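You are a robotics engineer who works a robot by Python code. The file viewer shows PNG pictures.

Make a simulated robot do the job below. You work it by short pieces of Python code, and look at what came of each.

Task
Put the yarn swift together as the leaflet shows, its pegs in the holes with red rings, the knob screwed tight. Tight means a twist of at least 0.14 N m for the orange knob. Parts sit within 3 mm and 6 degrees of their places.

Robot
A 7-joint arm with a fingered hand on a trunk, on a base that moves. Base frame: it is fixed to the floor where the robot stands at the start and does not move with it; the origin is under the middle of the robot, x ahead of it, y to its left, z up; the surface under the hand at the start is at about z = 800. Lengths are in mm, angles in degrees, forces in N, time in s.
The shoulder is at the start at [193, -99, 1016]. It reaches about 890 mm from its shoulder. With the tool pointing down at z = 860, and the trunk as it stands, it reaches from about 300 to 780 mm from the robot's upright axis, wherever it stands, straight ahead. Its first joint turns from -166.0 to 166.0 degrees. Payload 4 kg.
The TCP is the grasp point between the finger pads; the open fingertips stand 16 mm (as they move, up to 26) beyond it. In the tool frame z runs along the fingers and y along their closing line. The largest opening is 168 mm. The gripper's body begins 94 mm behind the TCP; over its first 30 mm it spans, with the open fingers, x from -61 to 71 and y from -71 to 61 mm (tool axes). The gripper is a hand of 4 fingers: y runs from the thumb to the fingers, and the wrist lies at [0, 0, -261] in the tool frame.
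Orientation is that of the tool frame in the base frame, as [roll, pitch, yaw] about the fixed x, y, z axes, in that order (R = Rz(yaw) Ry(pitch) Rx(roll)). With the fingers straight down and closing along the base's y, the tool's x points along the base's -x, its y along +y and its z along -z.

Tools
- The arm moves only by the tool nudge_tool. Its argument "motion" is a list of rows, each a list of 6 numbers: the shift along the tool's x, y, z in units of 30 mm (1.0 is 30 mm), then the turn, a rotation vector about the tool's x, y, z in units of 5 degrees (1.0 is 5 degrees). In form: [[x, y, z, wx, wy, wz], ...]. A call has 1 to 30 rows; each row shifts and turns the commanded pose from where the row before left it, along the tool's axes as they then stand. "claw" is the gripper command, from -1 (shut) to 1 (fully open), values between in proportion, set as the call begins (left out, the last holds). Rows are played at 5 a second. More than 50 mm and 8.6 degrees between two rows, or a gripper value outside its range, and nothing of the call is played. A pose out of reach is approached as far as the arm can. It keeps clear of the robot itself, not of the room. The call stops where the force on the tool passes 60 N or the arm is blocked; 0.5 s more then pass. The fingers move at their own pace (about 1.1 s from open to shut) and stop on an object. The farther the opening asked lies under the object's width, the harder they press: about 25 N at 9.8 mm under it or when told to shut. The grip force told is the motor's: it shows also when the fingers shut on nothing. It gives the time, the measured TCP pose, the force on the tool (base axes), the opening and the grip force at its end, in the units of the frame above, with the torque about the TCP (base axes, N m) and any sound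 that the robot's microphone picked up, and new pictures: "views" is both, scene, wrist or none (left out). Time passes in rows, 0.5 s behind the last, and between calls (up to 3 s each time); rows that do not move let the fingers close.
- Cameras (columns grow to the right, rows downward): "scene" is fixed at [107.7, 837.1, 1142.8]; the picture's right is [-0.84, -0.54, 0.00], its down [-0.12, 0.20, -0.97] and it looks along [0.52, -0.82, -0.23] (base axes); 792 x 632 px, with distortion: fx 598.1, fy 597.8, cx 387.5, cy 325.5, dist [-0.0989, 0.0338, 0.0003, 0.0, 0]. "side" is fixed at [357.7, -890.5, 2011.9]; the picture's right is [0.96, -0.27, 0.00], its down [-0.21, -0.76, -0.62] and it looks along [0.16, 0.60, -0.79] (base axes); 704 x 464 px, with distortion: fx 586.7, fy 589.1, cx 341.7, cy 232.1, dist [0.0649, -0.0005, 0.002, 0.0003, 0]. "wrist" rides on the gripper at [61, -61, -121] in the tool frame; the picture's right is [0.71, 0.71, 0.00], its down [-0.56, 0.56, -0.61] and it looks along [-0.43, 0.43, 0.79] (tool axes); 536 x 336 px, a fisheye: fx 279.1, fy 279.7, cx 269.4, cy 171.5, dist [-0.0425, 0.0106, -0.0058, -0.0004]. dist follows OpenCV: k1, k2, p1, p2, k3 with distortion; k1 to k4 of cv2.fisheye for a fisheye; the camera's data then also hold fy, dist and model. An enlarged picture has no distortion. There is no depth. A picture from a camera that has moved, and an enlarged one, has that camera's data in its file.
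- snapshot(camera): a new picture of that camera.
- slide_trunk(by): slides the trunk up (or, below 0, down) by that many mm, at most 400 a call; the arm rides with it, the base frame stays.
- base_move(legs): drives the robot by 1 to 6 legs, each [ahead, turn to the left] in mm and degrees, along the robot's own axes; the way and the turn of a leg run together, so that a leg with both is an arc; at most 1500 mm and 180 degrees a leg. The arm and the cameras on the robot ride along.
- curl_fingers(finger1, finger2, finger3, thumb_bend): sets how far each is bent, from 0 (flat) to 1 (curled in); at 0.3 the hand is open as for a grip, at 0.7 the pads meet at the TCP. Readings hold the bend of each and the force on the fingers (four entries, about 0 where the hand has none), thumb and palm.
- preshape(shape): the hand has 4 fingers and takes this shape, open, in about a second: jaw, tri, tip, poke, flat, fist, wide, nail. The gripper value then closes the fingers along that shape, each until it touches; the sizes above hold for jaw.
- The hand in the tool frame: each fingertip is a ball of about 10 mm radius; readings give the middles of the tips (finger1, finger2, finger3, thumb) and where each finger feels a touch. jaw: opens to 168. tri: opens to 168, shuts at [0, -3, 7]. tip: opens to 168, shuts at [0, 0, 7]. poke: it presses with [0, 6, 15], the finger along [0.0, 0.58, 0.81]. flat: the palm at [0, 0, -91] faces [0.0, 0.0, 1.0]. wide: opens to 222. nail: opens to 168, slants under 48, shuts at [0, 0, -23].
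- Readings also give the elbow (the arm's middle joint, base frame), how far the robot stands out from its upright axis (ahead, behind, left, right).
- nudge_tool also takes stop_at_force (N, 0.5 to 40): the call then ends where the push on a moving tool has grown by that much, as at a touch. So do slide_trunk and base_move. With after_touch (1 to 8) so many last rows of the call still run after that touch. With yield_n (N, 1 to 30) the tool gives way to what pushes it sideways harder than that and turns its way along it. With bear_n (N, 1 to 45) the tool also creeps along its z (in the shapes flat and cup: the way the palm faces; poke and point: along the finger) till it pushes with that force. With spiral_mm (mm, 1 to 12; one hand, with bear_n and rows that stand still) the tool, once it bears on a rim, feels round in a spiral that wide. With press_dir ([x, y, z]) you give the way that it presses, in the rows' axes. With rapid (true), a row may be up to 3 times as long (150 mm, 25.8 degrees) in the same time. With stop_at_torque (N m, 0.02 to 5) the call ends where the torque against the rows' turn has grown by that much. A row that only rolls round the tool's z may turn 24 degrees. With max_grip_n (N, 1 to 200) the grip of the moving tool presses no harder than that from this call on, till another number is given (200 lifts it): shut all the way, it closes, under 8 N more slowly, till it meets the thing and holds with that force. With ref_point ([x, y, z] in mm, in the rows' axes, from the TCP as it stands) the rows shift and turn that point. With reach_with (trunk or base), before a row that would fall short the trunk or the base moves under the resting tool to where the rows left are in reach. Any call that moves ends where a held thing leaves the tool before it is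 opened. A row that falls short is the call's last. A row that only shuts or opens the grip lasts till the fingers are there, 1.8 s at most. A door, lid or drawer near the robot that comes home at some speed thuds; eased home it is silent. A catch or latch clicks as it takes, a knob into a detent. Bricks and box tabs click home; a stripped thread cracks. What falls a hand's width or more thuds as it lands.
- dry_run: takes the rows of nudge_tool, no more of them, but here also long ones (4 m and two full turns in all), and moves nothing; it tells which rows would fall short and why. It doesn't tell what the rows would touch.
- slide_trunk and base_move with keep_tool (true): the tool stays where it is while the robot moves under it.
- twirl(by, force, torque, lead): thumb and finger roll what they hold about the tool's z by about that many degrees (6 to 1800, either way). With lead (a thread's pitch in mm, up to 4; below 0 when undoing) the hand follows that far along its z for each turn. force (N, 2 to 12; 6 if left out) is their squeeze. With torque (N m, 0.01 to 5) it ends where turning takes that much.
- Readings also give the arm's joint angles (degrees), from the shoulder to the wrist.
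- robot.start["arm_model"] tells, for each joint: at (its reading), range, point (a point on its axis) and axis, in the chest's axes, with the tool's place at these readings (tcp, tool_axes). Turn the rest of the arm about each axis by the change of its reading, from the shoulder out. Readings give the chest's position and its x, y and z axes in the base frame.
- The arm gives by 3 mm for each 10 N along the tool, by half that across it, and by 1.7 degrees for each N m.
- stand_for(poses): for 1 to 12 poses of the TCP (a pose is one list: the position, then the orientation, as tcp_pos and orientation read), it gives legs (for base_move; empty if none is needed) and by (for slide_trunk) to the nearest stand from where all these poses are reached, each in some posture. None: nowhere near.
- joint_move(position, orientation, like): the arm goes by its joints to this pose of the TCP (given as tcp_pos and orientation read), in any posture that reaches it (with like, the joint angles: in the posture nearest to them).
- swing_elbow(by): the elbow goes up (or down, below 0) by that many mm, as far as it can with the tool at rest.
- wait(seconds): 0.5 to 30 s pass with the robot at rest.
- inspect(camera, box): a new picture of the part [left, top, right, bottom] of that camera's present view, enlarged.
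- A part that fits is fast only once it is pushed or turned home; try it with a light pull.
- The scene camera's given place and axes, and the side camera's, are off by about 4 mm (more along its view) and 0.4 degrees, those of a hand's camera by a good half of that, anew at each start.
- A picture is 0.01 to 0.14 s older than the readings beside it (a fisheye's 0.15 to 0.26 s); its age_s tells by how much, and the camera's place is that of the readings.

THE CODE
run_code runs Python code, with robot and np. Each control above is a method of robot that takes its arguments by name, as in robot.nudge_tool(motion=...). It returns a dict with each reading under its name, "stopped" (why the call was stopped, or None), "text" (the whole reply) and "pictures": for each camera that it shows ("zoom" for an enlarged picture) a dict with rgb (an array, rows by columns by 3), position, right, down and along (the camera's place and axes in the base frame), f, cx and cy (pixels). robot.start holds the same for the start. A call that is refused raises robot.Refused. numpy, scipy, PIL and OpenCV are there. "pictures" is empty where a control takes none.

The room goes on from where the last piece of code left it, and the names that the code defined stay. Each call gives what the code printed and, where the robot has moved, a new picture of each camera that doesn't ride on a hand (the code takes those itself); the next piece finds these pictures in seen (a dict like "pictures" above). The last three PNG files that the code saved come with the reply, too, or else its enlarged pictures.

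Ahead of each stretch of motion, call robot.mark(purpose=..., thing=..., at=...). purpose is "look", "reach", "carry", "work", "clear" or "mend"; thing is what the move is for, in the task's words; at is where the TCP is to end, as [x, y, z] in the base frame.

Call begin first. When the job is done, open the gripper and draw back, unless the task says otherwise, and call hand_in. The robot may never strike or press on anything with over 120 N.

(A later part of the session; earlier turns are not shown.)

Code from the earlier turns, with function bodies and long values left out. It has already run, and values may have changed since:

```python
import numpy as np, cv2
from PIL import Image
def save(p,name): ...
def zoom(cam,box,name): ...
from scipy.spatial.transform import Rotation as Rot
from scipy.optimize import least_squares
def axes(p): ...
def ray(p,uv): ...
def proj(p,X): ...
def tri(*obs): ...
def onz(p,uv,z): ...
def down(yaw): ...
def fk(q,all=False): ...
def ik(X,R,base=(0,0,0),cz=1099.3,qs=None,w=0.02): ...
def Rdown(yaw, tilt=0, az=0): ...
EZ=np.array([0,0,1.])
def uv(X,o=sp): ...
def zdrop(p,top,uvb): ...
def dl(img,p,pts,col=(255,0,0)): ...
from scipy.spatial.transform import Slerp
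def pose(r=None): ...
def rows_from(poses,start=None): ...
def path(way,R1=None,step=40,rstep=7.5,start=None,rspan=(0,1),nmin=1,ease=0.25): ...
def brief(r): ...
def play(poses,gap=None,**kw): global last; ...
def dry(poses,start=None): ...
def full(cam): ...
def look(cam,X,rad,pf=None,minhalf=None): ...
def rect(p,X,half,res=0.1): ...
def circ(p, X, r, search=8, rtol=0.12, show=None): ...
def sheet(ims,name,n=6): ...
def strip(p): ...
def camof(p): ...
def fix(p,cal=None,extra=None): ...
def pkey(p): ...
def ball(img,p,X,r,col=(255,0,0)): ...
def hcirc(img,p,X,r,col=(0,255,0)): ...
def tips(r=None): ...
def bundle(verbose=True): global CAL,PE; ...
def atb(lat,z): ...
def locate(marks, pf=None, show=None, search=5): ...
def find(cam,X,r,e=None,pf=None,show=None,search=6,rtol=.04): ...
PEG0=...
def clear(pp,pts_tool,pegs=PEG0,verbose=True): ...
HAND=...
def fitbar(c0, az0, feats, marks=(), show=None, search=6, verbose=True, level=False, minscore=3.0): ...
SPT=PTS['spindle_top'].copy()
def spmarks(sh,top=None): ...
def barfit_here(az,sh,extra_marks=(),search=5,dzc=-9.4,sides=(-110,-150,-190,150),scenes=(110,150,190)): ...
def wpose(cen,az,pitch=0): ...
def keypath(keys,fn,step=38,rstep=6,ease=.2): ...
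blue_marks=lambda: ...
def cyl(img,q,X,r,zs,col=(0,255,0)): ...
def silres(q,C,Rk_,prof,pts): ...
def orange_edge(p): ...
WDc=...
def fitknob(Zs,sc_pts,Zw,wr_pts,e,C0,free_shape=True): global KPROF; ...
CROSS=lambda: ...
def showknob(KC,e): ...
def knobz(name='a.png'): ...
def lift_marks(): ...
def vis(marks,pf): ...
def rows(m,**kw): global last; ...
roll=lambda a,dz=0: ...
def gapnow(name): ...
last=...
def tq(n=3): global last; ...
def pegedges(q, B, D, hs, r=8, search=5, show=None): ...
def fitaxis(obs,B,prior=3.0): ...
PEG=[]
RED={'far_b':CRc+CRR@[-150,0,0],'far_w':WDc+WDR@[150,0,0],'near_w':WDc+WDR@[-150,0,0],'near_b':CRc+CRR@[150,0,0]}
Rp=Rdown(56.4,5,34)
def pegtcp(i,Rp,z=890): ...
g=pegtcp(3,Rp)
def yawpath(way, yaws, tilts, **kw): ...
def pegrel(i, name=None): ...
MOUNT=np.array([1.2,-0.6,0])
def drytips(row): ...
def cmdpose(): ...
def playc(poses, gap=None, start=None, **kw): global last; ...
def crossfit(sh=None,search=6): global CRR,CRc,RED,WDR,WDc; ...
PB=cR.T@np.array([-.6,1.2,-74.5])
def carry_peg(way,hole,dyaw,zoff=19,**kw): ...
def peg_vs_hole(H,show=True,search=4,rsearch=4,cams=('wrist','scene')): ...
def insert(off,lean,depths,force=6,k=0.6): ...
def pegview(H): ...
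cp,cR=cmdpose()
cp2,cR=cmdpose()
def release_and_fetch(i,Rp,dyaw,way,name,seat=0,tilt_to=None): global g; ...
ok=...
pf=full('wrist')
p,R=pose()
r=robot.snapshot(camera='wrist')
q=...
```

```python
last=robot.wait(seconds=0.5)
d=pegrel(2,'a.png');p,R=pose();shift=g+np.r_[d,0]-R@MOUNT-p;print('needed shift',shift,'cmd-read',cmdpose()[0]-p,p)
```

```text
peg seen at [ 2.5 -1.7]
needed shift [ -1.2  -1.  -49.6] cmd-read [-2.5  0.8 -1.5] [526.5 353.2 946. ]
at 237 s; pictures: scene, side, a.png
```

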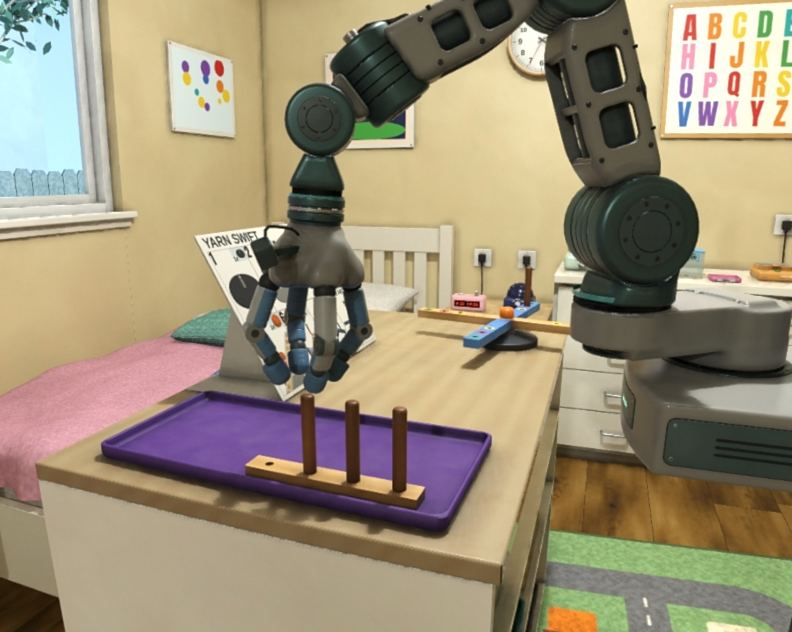

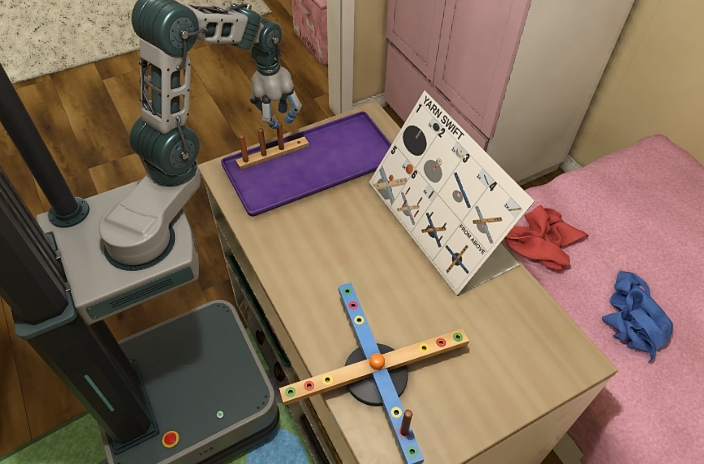

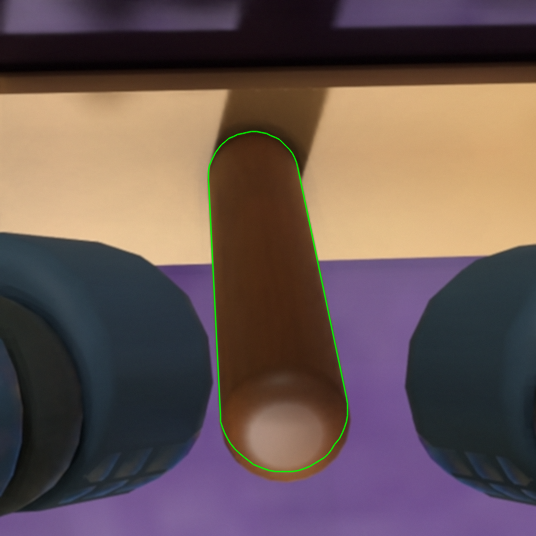

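```python
def take_peg(i,shift,name,hole):
    global PB
    cp,cR=cmdpose();end=np.r_[cp[:2]+shift[:2],g[2]-.8]
    playc(path([np.r_[end[:2],928],end],cR,step=15,start=(cp,cR))+[(end,cR)],start=(cp,cR))
    d=pegrel(i,'a.png');p,R=pose();s2=(g+np.r_[d,0]-R@MOUNT-p);print('left over',s2)
    if np.linalg.norm(s2[:2])>3: return False
    rows([[0]*6]*3,gap=0,max_grip_n=12)
    p,R=pose();cp,cR=cmdpose();PB=R.T@(np.r_[(p+R@np.mean(last['fingertips'],0))[:2],820.4]-p)
    robot.mark(purpose='carry',thing=name,at=[float(hole[0]),float(hole[1]),934])
    r=playc([(cp+[0,0,d],cR) for d in (2,5,9,13,18)],start=(cp,cR),stop_at_force=6)
    return not r['stopped'] and r['finger_gap']>8
crossfit()
ok=take_peg(2,np.array([-0.5,-1.0]),'second peg',RED['far_w'])
if ok:
    pp,st,ok=carry_peg([(545,305,940,.05),(600,70,965,.33),(670,-230,972,.8),(715,-345,964,.97)],RED['far_w'],-76)
    o=clear(pp,HAND,pegs=PEG0[:2])
    if ok and len(pp)<=29 and o['leaf']>25:
        playc(pp+[pp[-1]],start=st);off,lean,zs=peg_vs_hole(RED['far_w'])
```

```text
weak scene -190 2.5
bar [578.04, -378.16, 859.44] az,pitch,roll [93.16, 0.09, 0.0] e [0.0, 0.0, 0.0, 0.0, 0.0, 0.0] n 9
weak scene -190 0.6
weak scene 110 2.8
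bar [578.03, -378.5, 860.71] az,pitch,roll [3.86, 0.42, -0.0] e [0.0, 0.0, 0.0, 0.0, 0.0, 0.0] n 7
{'far_b': array([ 586.3, -527.9,  859.7]), 'far_w': array([ 727.7, -368.4,  859.6]), 'near_w': array([ 428.4, -388.6,  861.8]), 'near_b': array([ 569.8, -228.4,  859.2])}
{'stopped': None, 'clock': 238.9, 'tcp_pos': [524.3, 352.5, 895.9], 'orientation': [178.2, -4.5, 56.5], 'ft_force': [0.3, -0.9, 0.0], 'torque': [0.0, -0.01, -0.01], 'finger_gap': 36.7, 'grasp_force': 0.0, 'finger forces': [0.0, 0.0, 0.0, 0.0, 0.0, 0.0], 'fingertips': [[27.2, 0.5, 6.2], [-0.6, 26.6, 7.5], [-27.2, 0.2, 6.0], [0.1, -27.3, 6.4]], 'joint angles': [-37.7, 14.2, 16.2, 120.9, 0.3, 38.0, 69.4]}
  >> ["joints allow a turn about the tool's z of: [110.0, -260.0]"]
peg seen at [ 1.2 -0.7]
left over [-0.3  0.7  0.5]
{'stopped': None, 'clock': 240.7, 'tcp_pos': [524.3, 352.5, 895.9], 'orientation': [178.2, -4.5, 56.5], 'ft_force': [0.9, 0.3, -0.1], 'torque': [0.02, 0.0, 0.04], 'finger_gap': 11.4, 'grasp_force': 8.1, 'finger forces': [8.5, 7.7, 5.6, 0.1, 8.1, 0.1], 'fingertips': [[15.5, -0.4, 7.2], [0.2, 13.7, 7.5], [-13.8, -0.2, 5.5], [-0.7, -14.7, 6.1]], 'joint angles': [-37.7, 14.2, 16.2, 121.0, 0.3, 38.0, 69.4]}
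  >> ['mean force: [-0.28, 0.13, 0.09]', 'touch: [[9.5, 1.0, 5.9], [-0.2, 7.0, 7.1], [-6.5, -0.3, 7.3], [0.2, -8.3, 7.3]]', "joints allow a turn about the tool's z of: [110.0, -260.0]"]
{'stopped': None, 'clock': 242.1, 'tcp_pos': [523.6, 352.2, 913.8], 'orientation': [178.2, -4.5, 56.5], 'ft_force': [-0.2, -0.6, -0.5], 'torque': [-0.01, 0.0, -0.02], 'finger_gap': 11.5, 'grasp_force': 8.3, 'finger forces': [8.6, 8.0, 6.1, 0.0, 8.3, 0.0], 'fingertips': [[15.5, -0.4, 7.2], [0.2, 13.7, 7.5], [-13.8, -0.2, 5.5], [-0.7, -14.7, 6.1]], 'joint angles': [-37.7, 14.1, 13.8, 120.1, 0.3, 41.2, 69.4]}
  >> ['touch: [[9.2, 0.5, 5.8], [0.1, 8.1, 6.7], [-6.8, 0.0, 6.8], [0.4, -7.9, 7.4]]', "joints allow a turn about the tool's z of: [110.0, -260.0]"]
20
every row is in reach
{'leaf': 154, 'peg': 20, 'link': 159}
{'stopped': None, 'clock': 246.7, 'tcp_pos': [727.2, -364.6, 956.7], 'orientation': [177.7, -4.6, -19.3], 'ft_force': [-0.6, -0.3, -0.1], 'torque': [-0.04, -0.01, -0.01], 'finger_gap': 11.9, 'grasp_force': 8.5, 'finger forces': [9.0, 8.2, 5.2, 0.0, 8.8, 0.0], 'fingertips': [[15.5, -0.4, 7.2], [0.2, 13.7, 7.5], [-13.8, -0.2, 5.5], [-0.7, -14.7, 6.1]], 'joint angles': [32.7, 15.5, 55.2, 42.5, 3.5, 77.1, 70.0]}
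  >> ['touch: [[9.0, -0.3, 6.1], [0.5, 7.9, 7.1], [-7.3, 0.0, 6.1], [0.1, -8.0, 7.3]]', "joints allow a turn about the tool's z of: [130.0, -240.0]"]
wrist ring [0.18, -0.4, 0.0] 2.9 edges 9
scene ring [0.19, 0.1, 0.0] 2.4 edges 12
tenon tip off [4.45, 0.09] lean [0.01, -0.19] shoulder over arm 22.0 cost 22.1
at 247 s; pictures: scene, side, a.png, b.png
```

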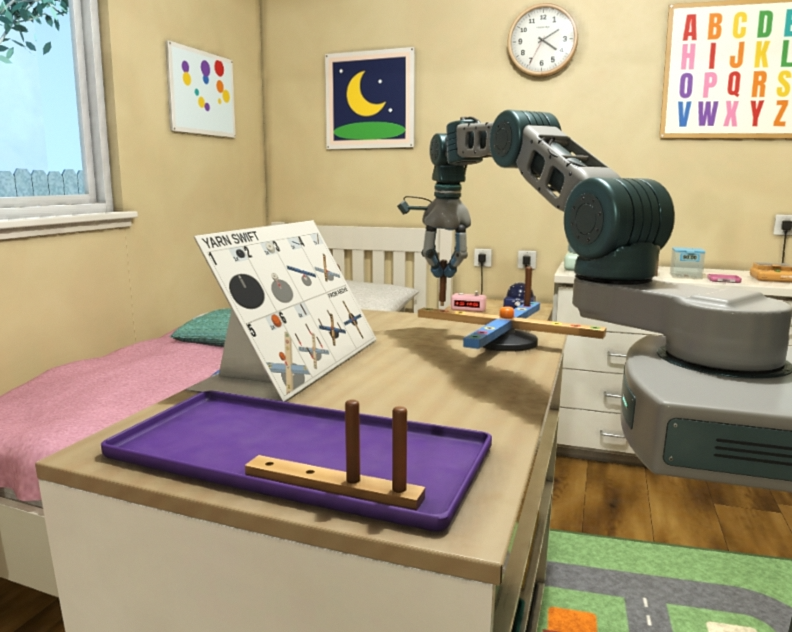

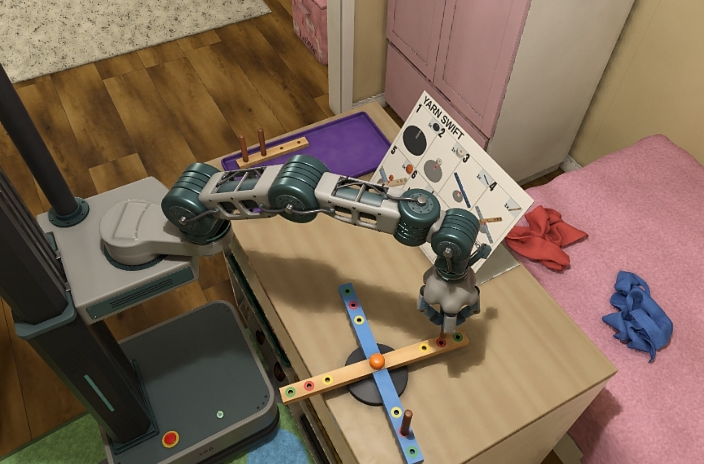

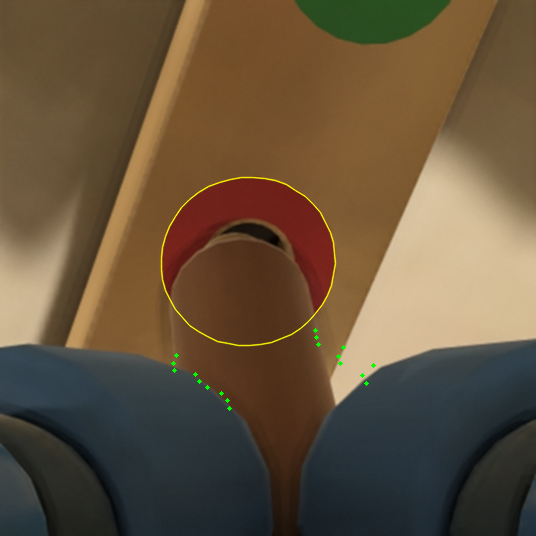

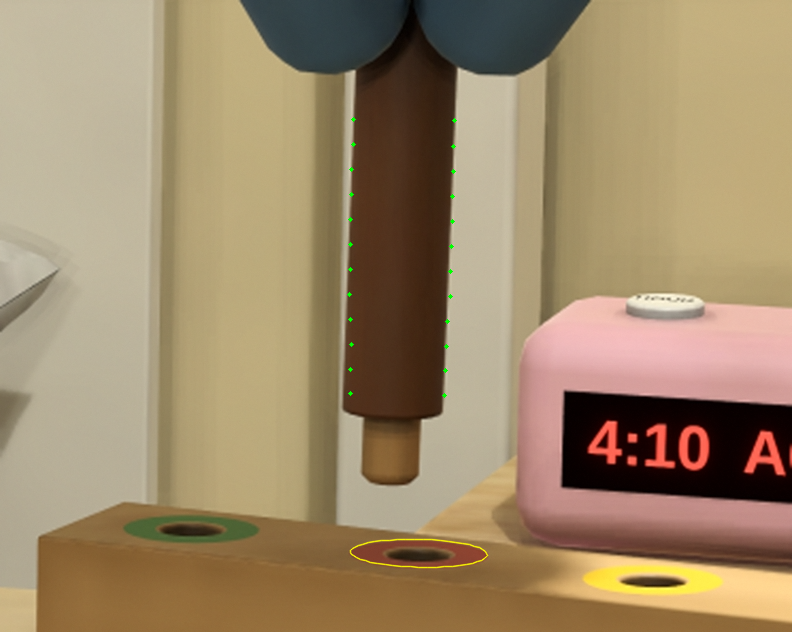

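```python
def peg_vs_hole(H,show=True,search=7,cams=('wrist','scene','side'),guess=None):
    p,R=pose();B=p+R@PB;ob=[];sh=[];zs=B[2]
    for cam in cams:
        q=fix(look(cam,H+[0,0,12] if cam=='wrist' else H+[0,0,35 if cam=='scene' else 20],{'wrist':30,'scene':50,'side':35}[cam]))
        C,rr,s_,px=circ(q,H,10.85,search=4 if cam=='wrist' else 2.5,rtol=.02,show=sh)
        d=C-H
        if cam=='scene':
            v=H-q['position'];v[2]=0;v/=np.linalg.norm(v);d=d-v*(d@v)
        if s_>2.0: q=dict(q,position=q['position']-d)
        img=q['rgb'].copy();B0=np.r_[H[:2]+(0 if guess is None else np.array(guess)),zs]
        o=pegedges(q,B0,EZ,{'wrist':np.arange(1.5,9,1.5),'scene':np.arange(4,52,4),'side':np.arange(3,28,4)}[cam],r=7.9,search=search,show=img);ob+=o
        print(cam,'ring',np.round(d,2).tolist(),round(s_,1),'edges',len(o))
        hcirc(img,q,H,10.85,(255,255,0))
        if cam=='wrist': top=p+R@np.mean(last['fingertips'],0)-d+R@MOUNT
        if show: Image.fromarray(img).save({'wrist':'a.png','scene':'b.png','side':'c.png'}[cam])
    def f(x):
        D=np.array([np.tan(np.radians(x[2])),np.tan(np.radians(x[3])),1]);P=np.r_[x[:2],zs];res=[]
        for q,px,s_,rr in ob:
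            o,d=ray(q,px);n=np.cross(D,d);res.append((P-o)@n/np.linalg.norm(n)/.15)
        return np.r_[res,x[2:]/3,((P+D*(top[2]-zs))-top)[:2]/1.0]
    x=least_squares(f,np.r_[H[:2],0,0],loss='soft_l1').x;s=least_squares(f,x,loss='cauchy');x=s.x
    tip=x[:2]-11*np.tan(np.radians(x[2:]))
    print('tenon tip off',np.round(tip-H[:2],2).tolist(),'lean',np.round(x[2:],2).tolist(),'shoulder over arm',round(zs-H[2]+.4,1),'cost',round(s.cost,1))
    return tip-H[:2],x[2:],zs
off,lean,zs=peg_vs_hole(RED['far_w'],guess=(3,3),search=4)
```

```text
wrist ring [0.18, -0.4, 0.0] 2.9 edges 5
scene ring [0.19, 0.1, 0.0] 2.4 edges 12
side ring [-0.11, -0.07, 0.0] 3.7 edges 7
tenon tip off [3.32, 4.29] lean [-1.02, -0.35] shoulder over arm 22.0 cost 10.8
at 247 s; pictures: a.png, b.png, c.png
```

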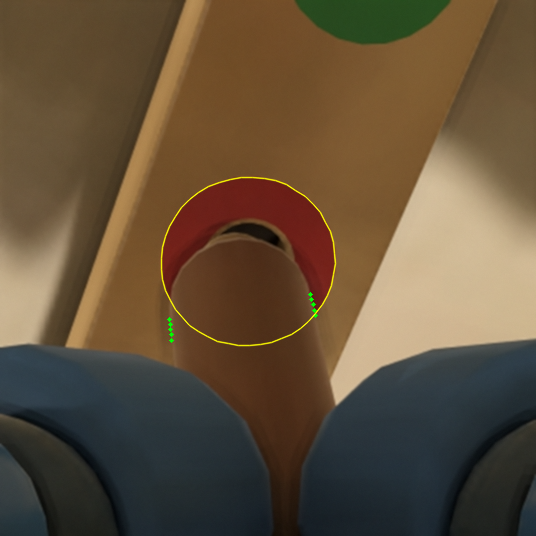

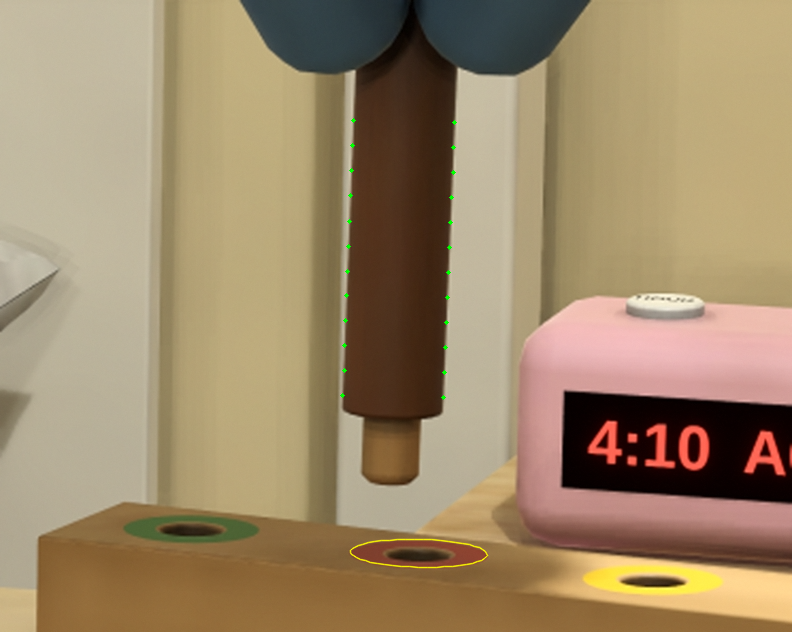

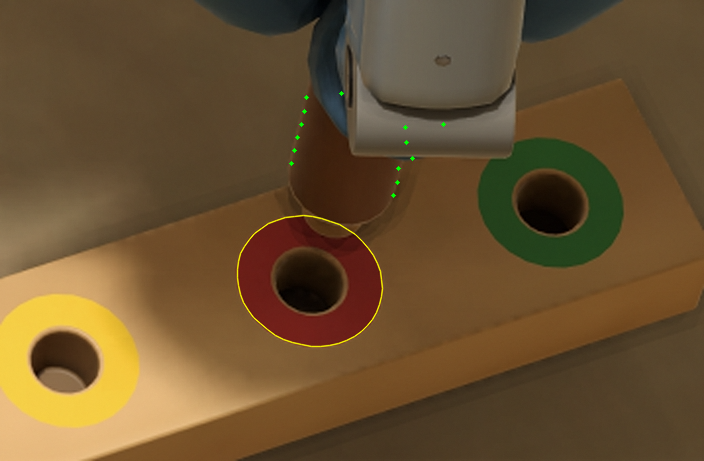

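```python
def approach(off,lean,zs,H,gap_=3.5,k=0.7):
    cp,cR=cmdpose();p,R=pose();lag=p-cp;print('lag',lag)
    tipw=cp+cR@PB-[0,0,11];Q=Rot.from_rotvec(np.radians([lean[1],-lean[0],0])*k).as_matrix()
    p1=tipw+Q@(cp-tipw)-np.r_[off-0.5*lag[:2],0];p1[2]-=(zs-lag[2]-11-859-gap_)
    playc([((cp+p1)/2,Q@cR),(p1,Q@cR),(p1,Q@cR)],start=(cp,cR))
approach(off,lean,zs,RED['far_w'])
off,lean,zs=peg_vs_hole(RED['far_w'],search=4)
```

```text
lag [2.9 3.2 3.2]
{'stopped': None, 'clock': 247.8, 'tcp_pos': [725.5, -367.7, 951.2], 'orientation': [177.8, -4.0, -19.4], 'ft_force': [0.4, 0.2, 0.5], 'torque': [-0.03, 0.01, -0.01], 'finger_gap': 12.0, 'grasp_force': 10.0, 'finger forces': [10.3, 9.1, 6.0, 0.1, 9.3, 0.0], 'fingertips': [[16.5, 0.3, 6.0], [0.2, 13.7, 7.5], [-13.8, -0.2, 5.5], [-0.7, -14.7, 6.1]], 'joint angles': [33.7, 14.2, 56.9, 40.4, 5.3, 78.2, 68.5]}
  >> ['touch: [[8.9, -0.4, 5.8], [0.5, 8.0, 7.2], [-6.3, 0.1, 6.2], [0.4, -8.6, 6.7]]', "joints allow a turn about the tool's z of: [130.0, -240.0]"]
wrist ring [1.07, -1.04, 0.0] 2.8 edges 5
scene ring [0.19, 0.1, 0.0] 2.2 edges 12
side ring [-0.12, -0.11, 0.0] 3.0 edges 7
tenon tip off [1.15, 0.84] lean [0.09, -1.37] shoulder over arm 16.5 cost 9.9
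at 248 s; pictures: scene, side, a.png, b.png, c.png
```

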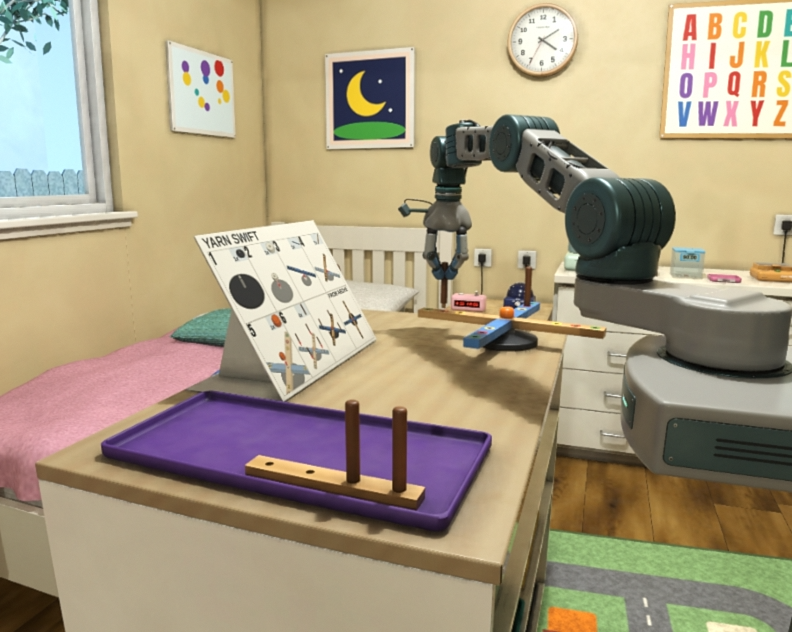

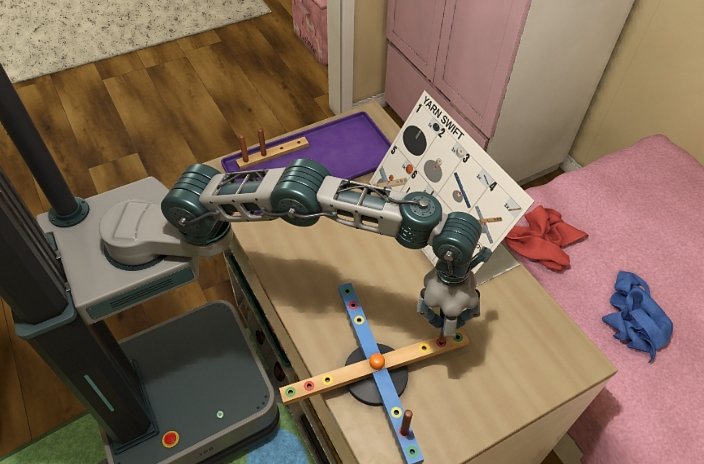

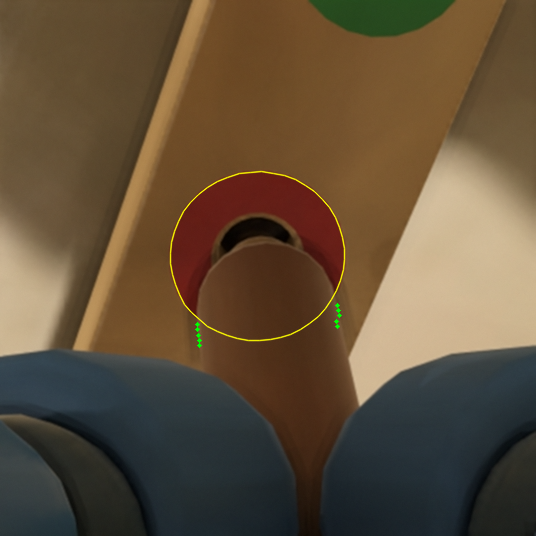

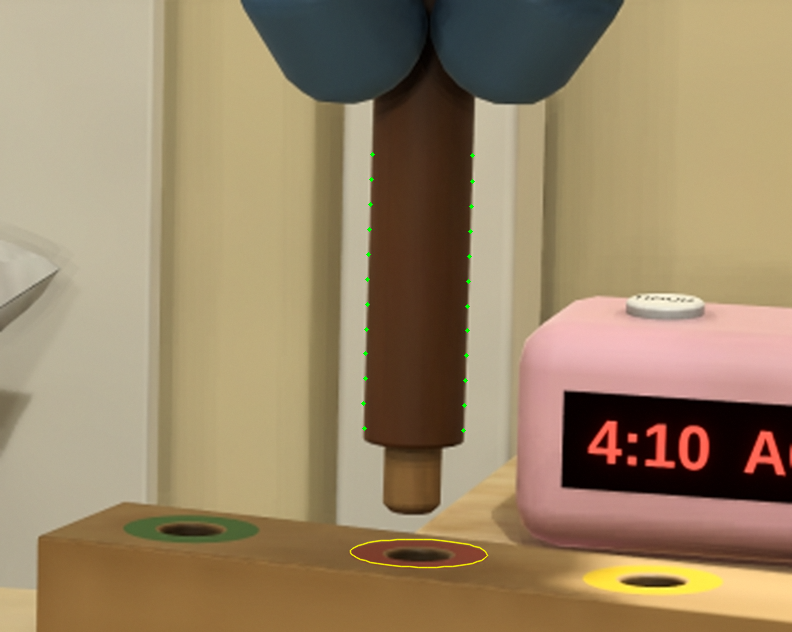

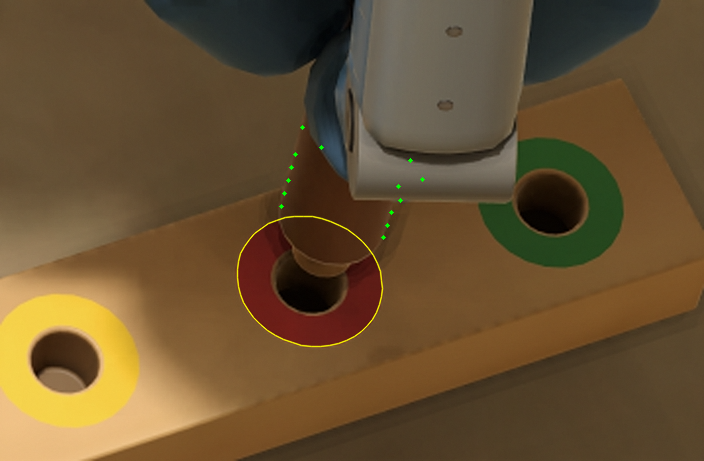

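```python
print('lag',pose()[0]-cmdpose()[0])
insert(off*0.85,lean*0.5,(1,3,5,6.5,8,10,12,14,16,17.5),force=4)
pegview(RED['far_w'])
```

```text
lag [2.  2.1 2.2]
{'stopped': None, 'clock': 250.3, 'tcp_pos': [721.7, -371.5, 931.0], 'orientation': [177.3, -4.3, -19.3], 'ft_force': [-0.8, -0.4, -0.2], 'torque': [0.06, -0.02, 0.01], 'finger_gap': 12.0, 'grasp_force': 9.8, 'finger forces': [11.0, 9.3, 6.8, 0.0, 9.4, 0.1], 'fingertips': [[16.5, 0.3, 6.0], [0.2, 13.7, 7.5], [-13.8, -0.2, 5.5], [-0.7, -14.7, 6.1]], 'joint angles': [32.0, 17.0, 56.3, 45.7, 4.0, 73.1, 68.8]}
  >> ['touch: [[8.5, -0.5, 6.3], [-1.0, 6.9, 6.4], [-7.5, 0.0, 6.6], [0.3, -8.5, 6.9]]', "joints allow a turn about the tool's z of: [140.0, -240.0]"]
shoulder over arm by readings -3.5
at 250 s; pictures: scene, side, a.png, b.png
```

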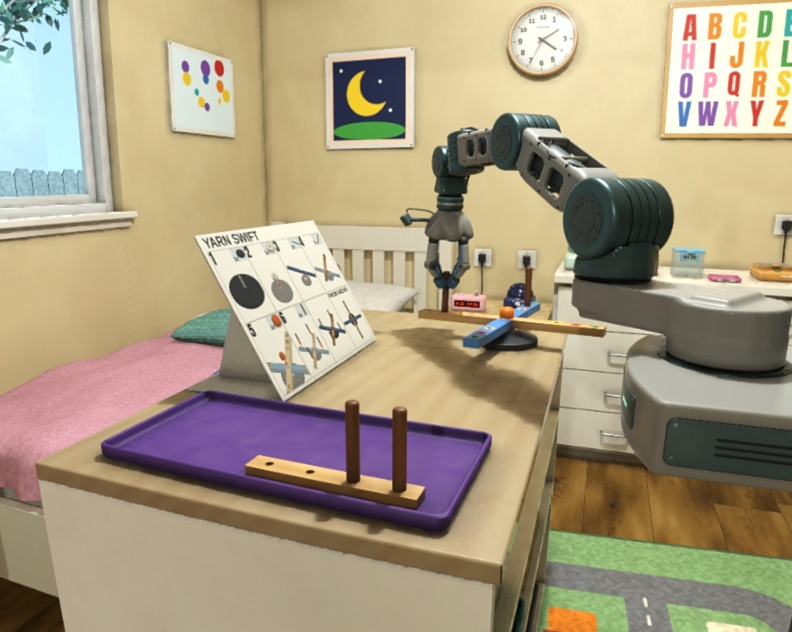

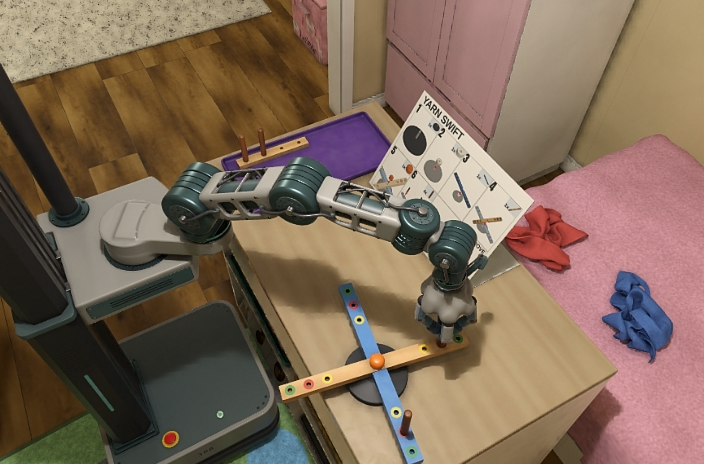

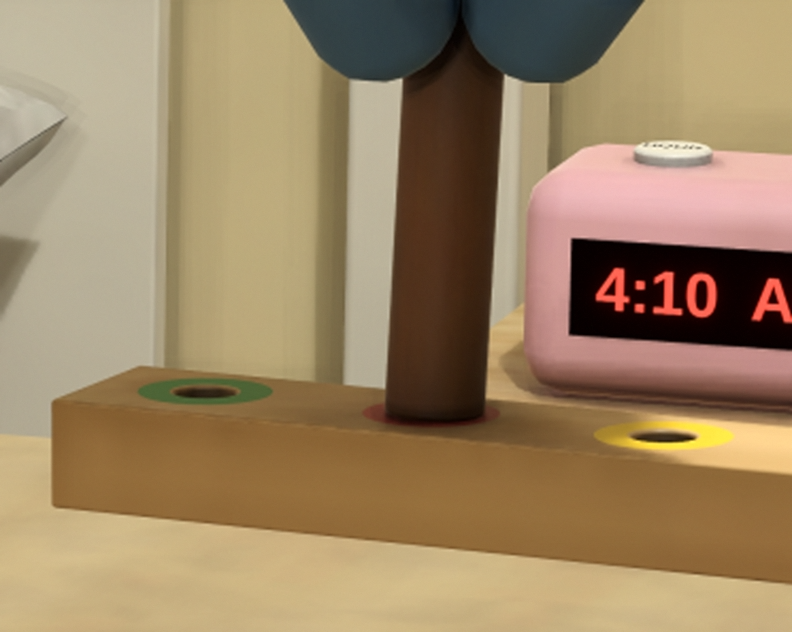

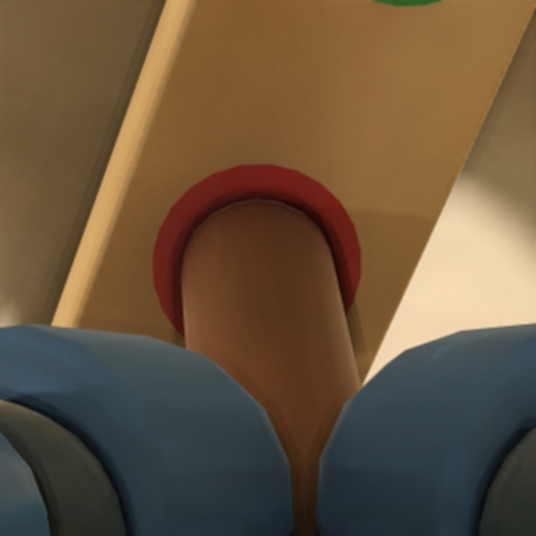

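```python
Rp0=Rdown(56.4)
def release_and_fetch(i,Rp,way,name,rise=48):
    global g
    cp,cR=cmdpose()
    robot.mark(purpose='clear',thing=name[0],at=[float(cp[0]),float(cp[1]),float(cp[2]+rise)])
    playc([(cp,cR)]*2+[(cp+[0,0,d],cR) for d in (5,17,35,rise)],start=(cp,cR),gap=36)
    save(look('scene',cp-[0,0,70],70),'c.png')
    if i is None: return
    cp,cR=cmdpose();g=pegtcp(i,Rp);app=g+[1.2,-1.2,46]
    sl=Slerp([0,1],Rot.from_matrix([cR,Rp]))
    K=[np.r_[cp,0]]+[np.r_[w] for w in way]+[np.r_[app,1]]
    pp=keypath(K,lambda k:(k[:3],sl(np.clip(k[3],0,1)).as_matrix()),step=48,rstep=8,ease=.18);print(len(pp))
    t=robot.dry_run(motion=rows_from(pp,(cp,cR)))['text'];print(t.split('\n')[0]);o=clear(pp,HAND,pegs=PEG0[:i+1])
    robot.mark(purpose='reach',thing=name[1],at=[float(x) for x in g])
    if t.startswith('every') and len(pp)<=28 and o['peg']>5 and o['leaf']>25:
        playc(pp+[pp[-1]]*2,start=(cp,cR),views='wrist');save(last['pictures']['wrist'],'b.png');return True
ok=release_and_fetch(1,Rp0,[(700,-310,988,.06),(590,-30,985,.5),(500,250,968,.9)],('second peg','third peg'),rise=50)
if ok: d=pegrel(1,'a.png');p,R=pose();shift=g+np.r_[d,0]-R@MOUNT-p;print('needed shift',shift,'cmd-read',cmdpose()[0]-p)
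```

```text
{'stopped': None, 'clock': 252.9, 'tcp_pos': [722.1, -370.4, 982.0], 'orientation': [177.4, -4.4, -19.2], 'ft_force': [0.2, -0.2, 0.3], 'torque': [0.02, 0.01, -0.03], 'finger_gap': 36.2, 'grasp_force': 0.0, 'finger forces': [0.1, 0.1, 0.1, 0.0, 0.1, 0.0], 'fingertips': [[26.9, -0.7, 7.8], [-0.2, 26.7, 6.8], [-27.3, 0.6, 6.7], [0.6, -28.1, 5.5]], 'joint angles': [35.5, 11.5, 55.5, 37.1, 10.1, 82.4, 64.6]}
  >> ["joints allow a turn about the tool's z of: [120.0, -240.0]"]
20
every row is in reach
{'leaf': 161, 'peg': 23, 'link': 111}
{'stopped': None, 'clock': 257.4, 'tcp_pos': [470.9, 342.6, 943.5], 'orientation': [179.9, 0.1, 56.3], 'ft_force': [0.6, -0.3, 0.4], 'torque': [0.01, 0.0, -0.01], 'finger_gap': 36.2, 'grasp_force': 0.1, 'finger forces': [0.0, 0.1, 0.0, 0.0, 0.0, 0.0], 'fingertips': [[26.9, -0.7, 7.8], [-0.2, 26.7, 6.8], [-27.3, 0.6, 6.7], [0.6, -28.1, 5.5]], 'joint angles': [-44.1, 19.6, 6.0, 123.2, 0.2, 50.9, 70.3]}
  >> ['mean force: [0.11, -0.14, -0.32]', "joints allow a turn about the tool's z of: [110.0, -260.0]"]
peg seen at [1.9 1.4]
needed shift [  0.7   1.7 -47. ] cmd-read [ 0.3  0.3 -0.5]
at 257 s; pictures: scene, side, c.png, b.png, a.png
```

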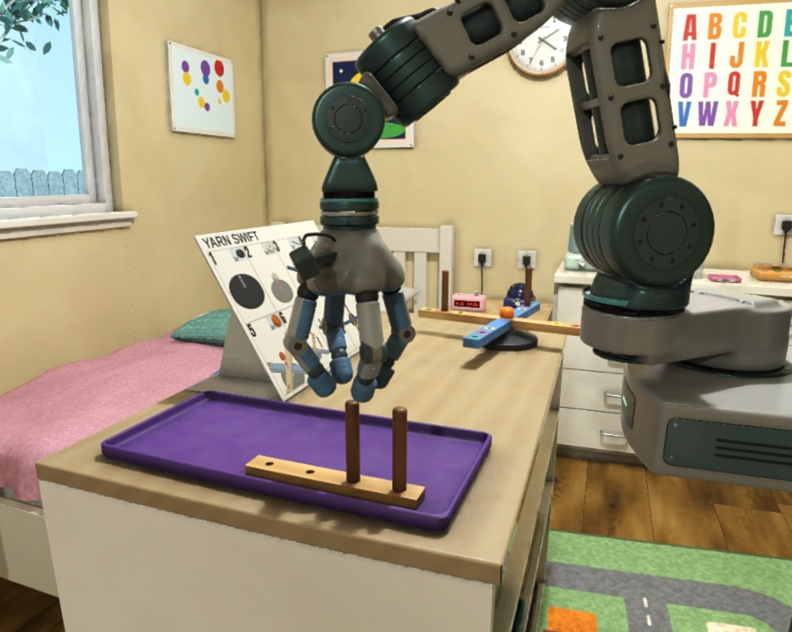

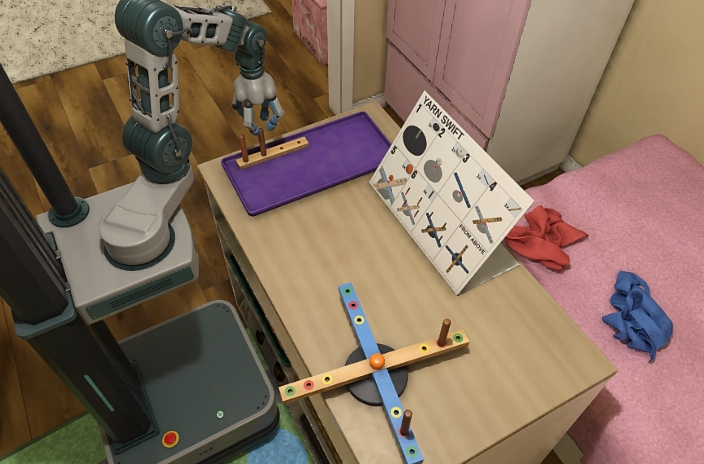

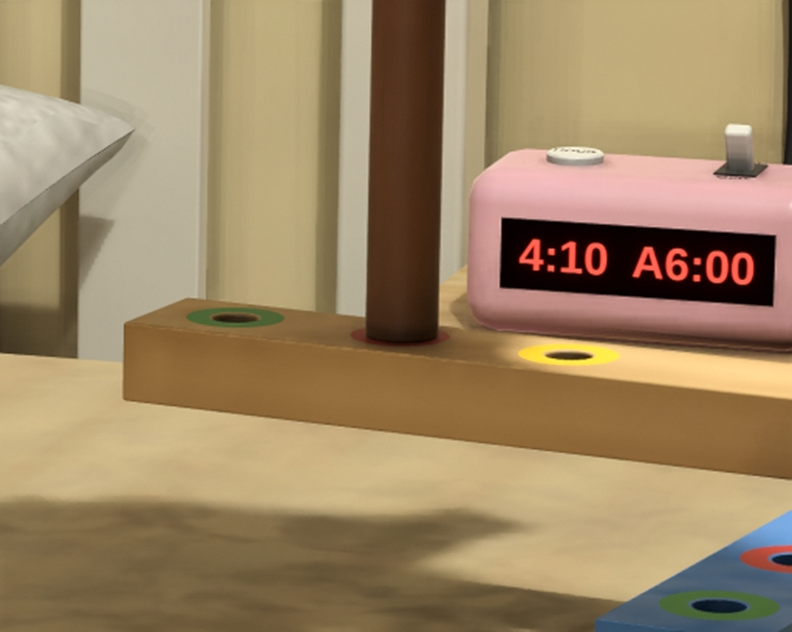

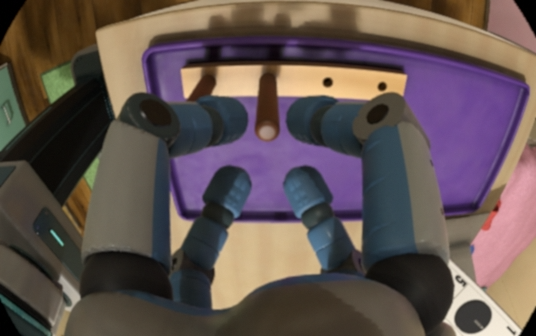

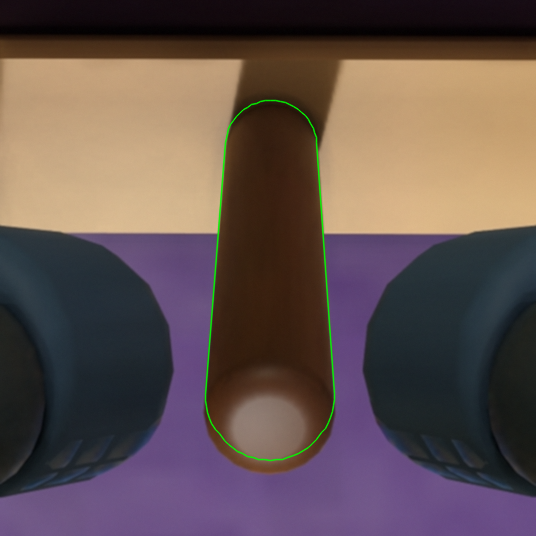

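```python
crossfit()
ok=take_peg(1,np.array([0.5,0.6]),'third peg',RED['near_w'])
def carry_peg(way,hole,dyaw,zoff=19,bias=(2,-.5)):
    cp,cR=cmdpose();Rz=lambda a:Rot.from_euler('z',a,degrees=True).as_matrix()
    end=np.r_[hole[:2]-bias,hole[2]+zoff]-Rz(dyaw)@cR@PB
    K=[np.r_[cp,0]]+[np.r_[w[:3],w[3]*dyaw] for w in way]+[np.r_[end,dyaw]]
    pp=keypath(K,lambda k:(k[:3],Rz(k[3])@cR),step=46,rstep=8,ease=.22);print(len(pp))
    t=robot.dry_run(motion=rows_from(pp,(cp,cR)))['text'];print(t.split('\n')[0]);return pp,(cp,cR),t.startswith('every')
if ok:
    pp,st,ok=carry_peg([(487,295,938,.05),(515,40,962,.4),(460,-270,968,.86),(432,-370,961,.98)],RED['near_w'],-80,zoff=19)
    o=clear(pp,HAND,pegs=PEG0[:1])
    if ok and len(pp)<=28 and o['link']>25:
        playc(pp+[pp[-1]]*2,start=st);print('lag',pose()[0]-cmdpose()[0]);off,lean,zs=peg_vs_hole(RED['near_w'],search=5)
```

```text
weak scene -190 2.5
bar [578.0, -378.14, 859.43] az,pitch,roll [93.03, 0.08, 0.0] e [0.0, 0.0, 0.0, 0.0, 0.0, 0.0] n 9
weak scene -190 0.6
weak scene 110 2.8
bar [577.78, -378.4, 860.79] az,pitch,roll [3.28, 0.5, 0.0] e [0.0, 0.0, 0.0, 0.0, 0.0, 0.0] n 7
{'far_b': array([ 585.9, -527.9,  859.6]), 'far_w': array([ 727.5, -369.8,  859.5]), 'near_w': array([ 428. , -387. ,  862.1]), 'near_b': array([ 570.1, -228.4,  859.2])}
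{'stopped': None, 'clock': 258.7, 'tcp_pos': [469.4, 343.7, 894.1], 'orientation': [179.9, 0.1, 56.3], 'ft_force': [0.9, -1.3, -0.2], 'torque': [0.0, 0.03, -0.01], 'finger_gap': 36.2, 'grasp_force': 0.0, 'finger forces': [0.0, 0.0, 0.0, 0.0, 0.0, 0.0], 'fingertips': [[26.9, -0.7, 7.8], [-0.2, 26.7, 6.8], [-27.3, 0.6, 6.7], [0.6, -28.1, 5.5]], 'joint angles': [-44.2, 19.5, 12.6, 126.2, 0.1, 41.2, 70.6]}
  >> ["joints allow a turn about the tool's z of: [110.0, -260.0]"]
peg seen at [1.5 2. ]
left over [1.8 1.2 2.4]
{'stopped': None, 'clock': 260.7, 'tcp_pos': [469.2, 343.6, 894.4], 'orientation': [179.9, 0.1, 56.3], 'ft_force': [0.8, -0.2, -0.2], 'torque': [-0.02, -0.07, 0.02], 'finger_gap': 13.5, 'grasp_force': 11.9, 'finger forces': [10.7, 10.7, 10.0, 0.1, 10.3, 0.0], 'fingertips': [[15.5, -0.4, 5.6], [0.1, 15.1, 6.0], [-15.2, 0.2, 6.0], [-0.1, -15.9, 5.7]], 'joint angles': [-44.2, 19.5, 12.5, 126.3, 0.1, 41.2, 70.6]}
  >> ['mean force: [0.0, -0.17, 0.26]', 'touch: [[8.0, 0.3, 5.7], [-0.6, 7.8, 6.5], [-8.4, -1.0, 6.1], [0.3, -8.1, 5.9]]', "joints allow a turn about the tool's z of: [110.0, -260.0]"]
{'stopped': None, 'clock': 262.3, 'tcp_pos': [470.8, 343.6, 912.2], 'orientation': [179.9, 0.1, 56.3], 'ft_force': [0.1, 0.0, -0.4], 'torque': [-0.03, -0.02, 0.02], 'finger_gap': 13.5, 'grasp_force': 12.0, 'finger forces': [10.8, 10.7, 10.2, 0.0, 10.3, 0.0], 'fingertips': [[15.5, -0.4, 5.6], [0.1, 15.1, 6.0], [-15.2, 0.2, 6.0], [-0.1, -15.9, 5.7]], 'joint angles': [-44.0, 19.5, 9.8, 125.3, 0.1, 44.8, 70.4]}
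  >> ['touch: [[7.8, 0.0, 6.6], [-0.2, 7.9, 5.7], [-7.5, 0.5, 5.9], [-0.2, -7.6, 6.1]]', "joints allow a turn about the tool's z of: [110.0, -260.0]"]
22
every row is in reach
{'leaf': 219, 'peg': 17, 'link': 76}
{'stopped': None, 'clock': 267.1, 'tcp_pos': [425.5, -387.2, 956.0], 'orientation': [179.9, 0.1, -23.5], 'ft_force': [-0.8, -0.2, 0.8], 'torque': [0.0, 0.01, 0.03], 'finger_gap': 13.5, 'grasp_force': 12.7, 'finger forces': [10.4, 10.7, 9.9, 0.0, 10.0, 0.0], 'fingertips': [[15.5, -0.4, 5.6], [0.1, 15.1, 6.0], [-14.5, 0.6, 6.2], [-0.1, -15.9, 5.7]], 'joint angles': [33.9, 46.4, 17.3, 105.1, 0.3, 57.7, 45.2]}
  >> ['mean force: [0.02, 0.22, -0.27]', 'touch: [[7.8, -0.1, 5.6], [-0.5, 8.5, 5.2], [-7.6, -0.2, 6.0], [0.3, -7.9, 6.3]]', "joints allow a turn about the tool's z of: [130.0, -230.0]"]
lag [ 0.1 -0.7  0.6]
wrist ring [0.51, 1.48, 0.0] 2.7 edges 5
scene ring [-1.19, -0.31, 0.0] 1.0 edges 12
side ring [0.09, 0.02, 0.0] 2.9 edges 7
tenon tip off [-0.83, 0.56] lean [2.6, -7.82] shoulder over arm 20.3 cost 20.3
at 267 s; pictures: scene, side, a.png, b.png, c.png
```

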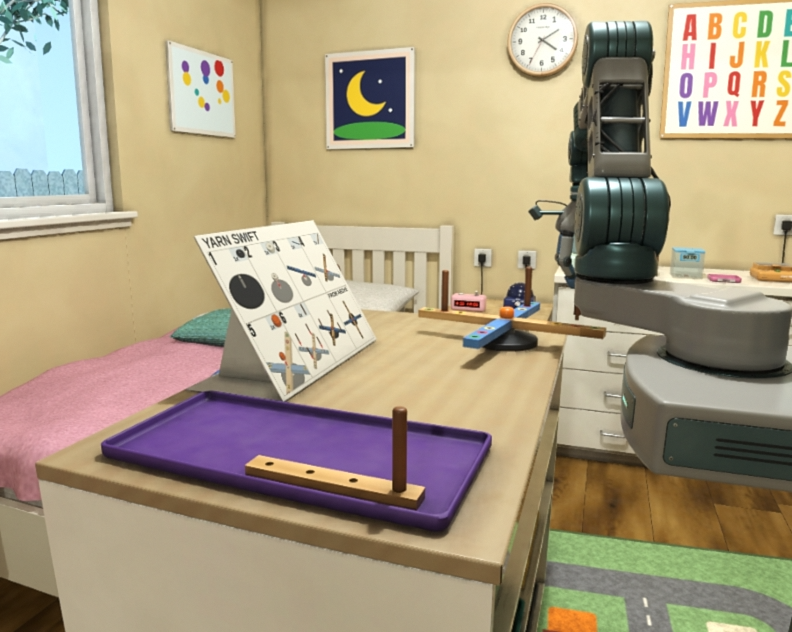

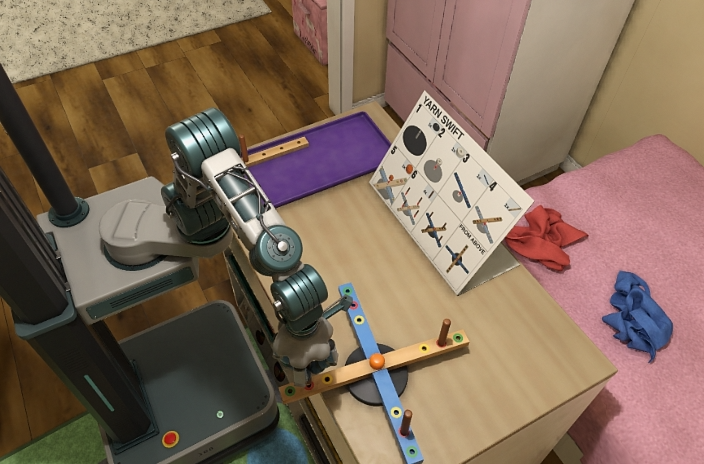

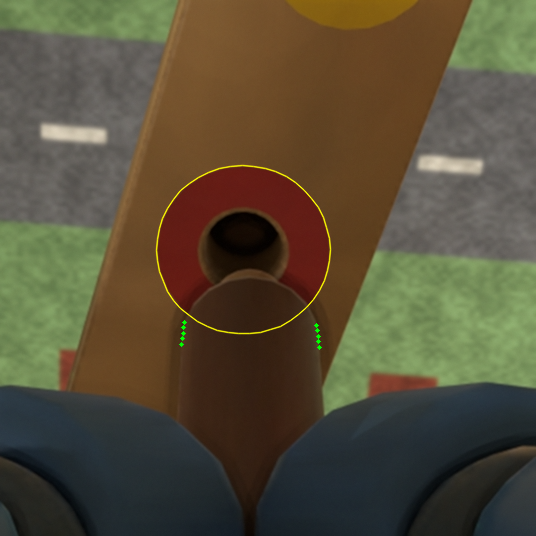

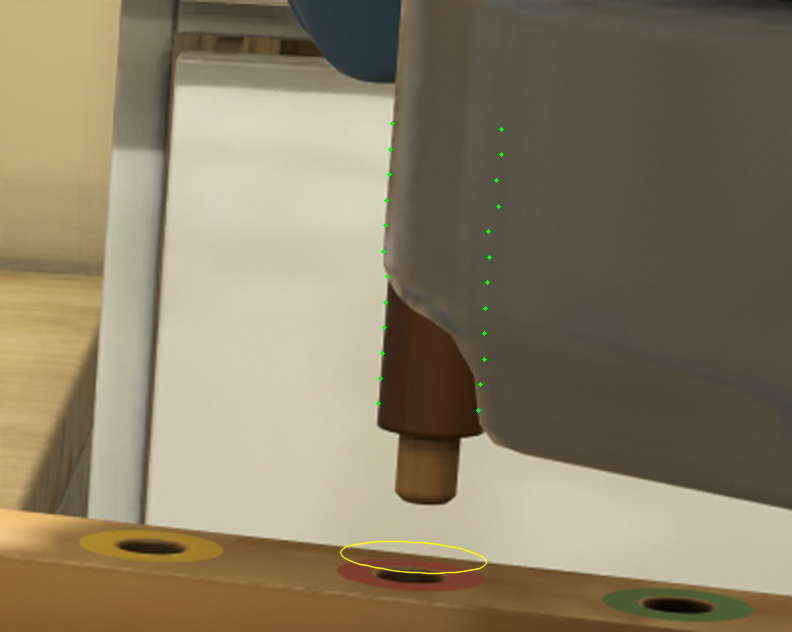

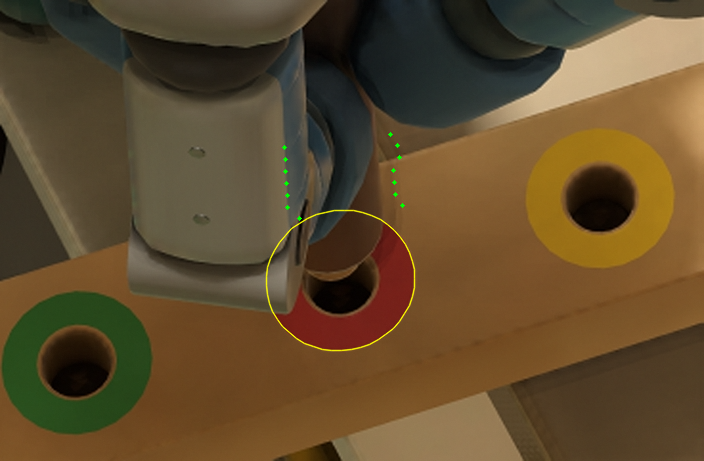

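```python
WDc[2]=859.4;WDR=Rot.from_euler('z',3.3,degrees=True).as_matrix()
WDc,WDR,_=fitbar(WDc,3.3,[('side',s,0,10.85) for s in (-190,-110,110,190)]+[('scene',s,0,10.85) for s in (-190,-150,-110,110,190)],search=7,minscore=2.0)
RED['near_w']=WDc+WDR@[-150,0,0];print(RED['near_w'])
def tenon_vs_hole(H,search=4,guess=(0,0)):
    p,R=pose();zs=(p+R@PB)[2];B0=np.r_[H[:2]+guess,zs];ob=[]
    for cam in ('wrist','scene'):
        q=fix(look(cam,H+[0,0,12],30))
        C,rr,s_,px=circ(q,H,10.85,search=4,rtol=.02);d=C-H
        if cam=='scene': v=H-q['position'];v[2]=0;v/=np.linalg.norm(v);d=d-v*(d@v)
        if s_>1.8: q=dict(q,position=q['position']-d)
        img=q['rgb'].copy()
        o=pegedges(q,B0,EZ,np.arange(1.5,9,1.5),r=7.9,search=search,show=img) if cam=='wrist' else pegedges(q,B0,EZ,(-4,-5.5,-7,-8),r=4.6,search=search,show=img)
        ob+=o;hcirc(img,q,H,10.85,(255,255,0));Image.fromarray(img).save({'wrist':'a.png','scene':'b.png'}[cam]);print(cam,np.round(d,2).tolist(),round(s_,1),len(o))
        if cam=='wrist': top=p+R@np.mean(last['fingertips'],0)-d+R@MOUNT
    def f(x):
        D=np.array([np.tan(np.radians(x[2])),np.tan(np.radians(x[3])),1]);P=np.r_[x[:2],zs];res=[]
        for q,px,s_,rr in ob:
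            o,d=ray(q,px);n=np.cross(D,d);res.append((P-o)@n/np.linalg.norm(n)/.2)
        return np.r_[res,x[2:]/1.5,((P+D*(top[2]-zs))-top)[:2]/1.0]
    s=least_squares(f,np.r_[H[:2],0,0],loss='soft_l1');x=s.x;tip=x[:2]-11*np.tan(np.radians(x[2:]))
    print('tenon tip off',np.round(tip-H[:2],2).tolist(),'lean',np.round(x[2:],2).tolist(),'shoulder over arm',round(zs-H[2]+.4,1),'cost',round(s.cost,1));return tip-H[:2],x[2:],zs
off,lean,zs=tenon_vs_hole(RED['near_w'])
```

```text
weak scene -150 2.0
bar [577.87, -377.78, 859.4] az,pitch,roll [3.1, 0.06, -0.0] e [0.0, 0.0, 0.0, 0.0, 0.0, 0.0] n 8
[ 428.1 -385.9  859.6]
wrist [-0.46, 0.02, 0.0] 2.7 5
scene [-0.03, -0.01, 0.0] 2.0 4
tenon tip off [-1.04, -1.46] lean [0.34, 0.06] shoulder over arm 22.8 cost 8.2
at 267 s; pictures: a.png, b.png
```

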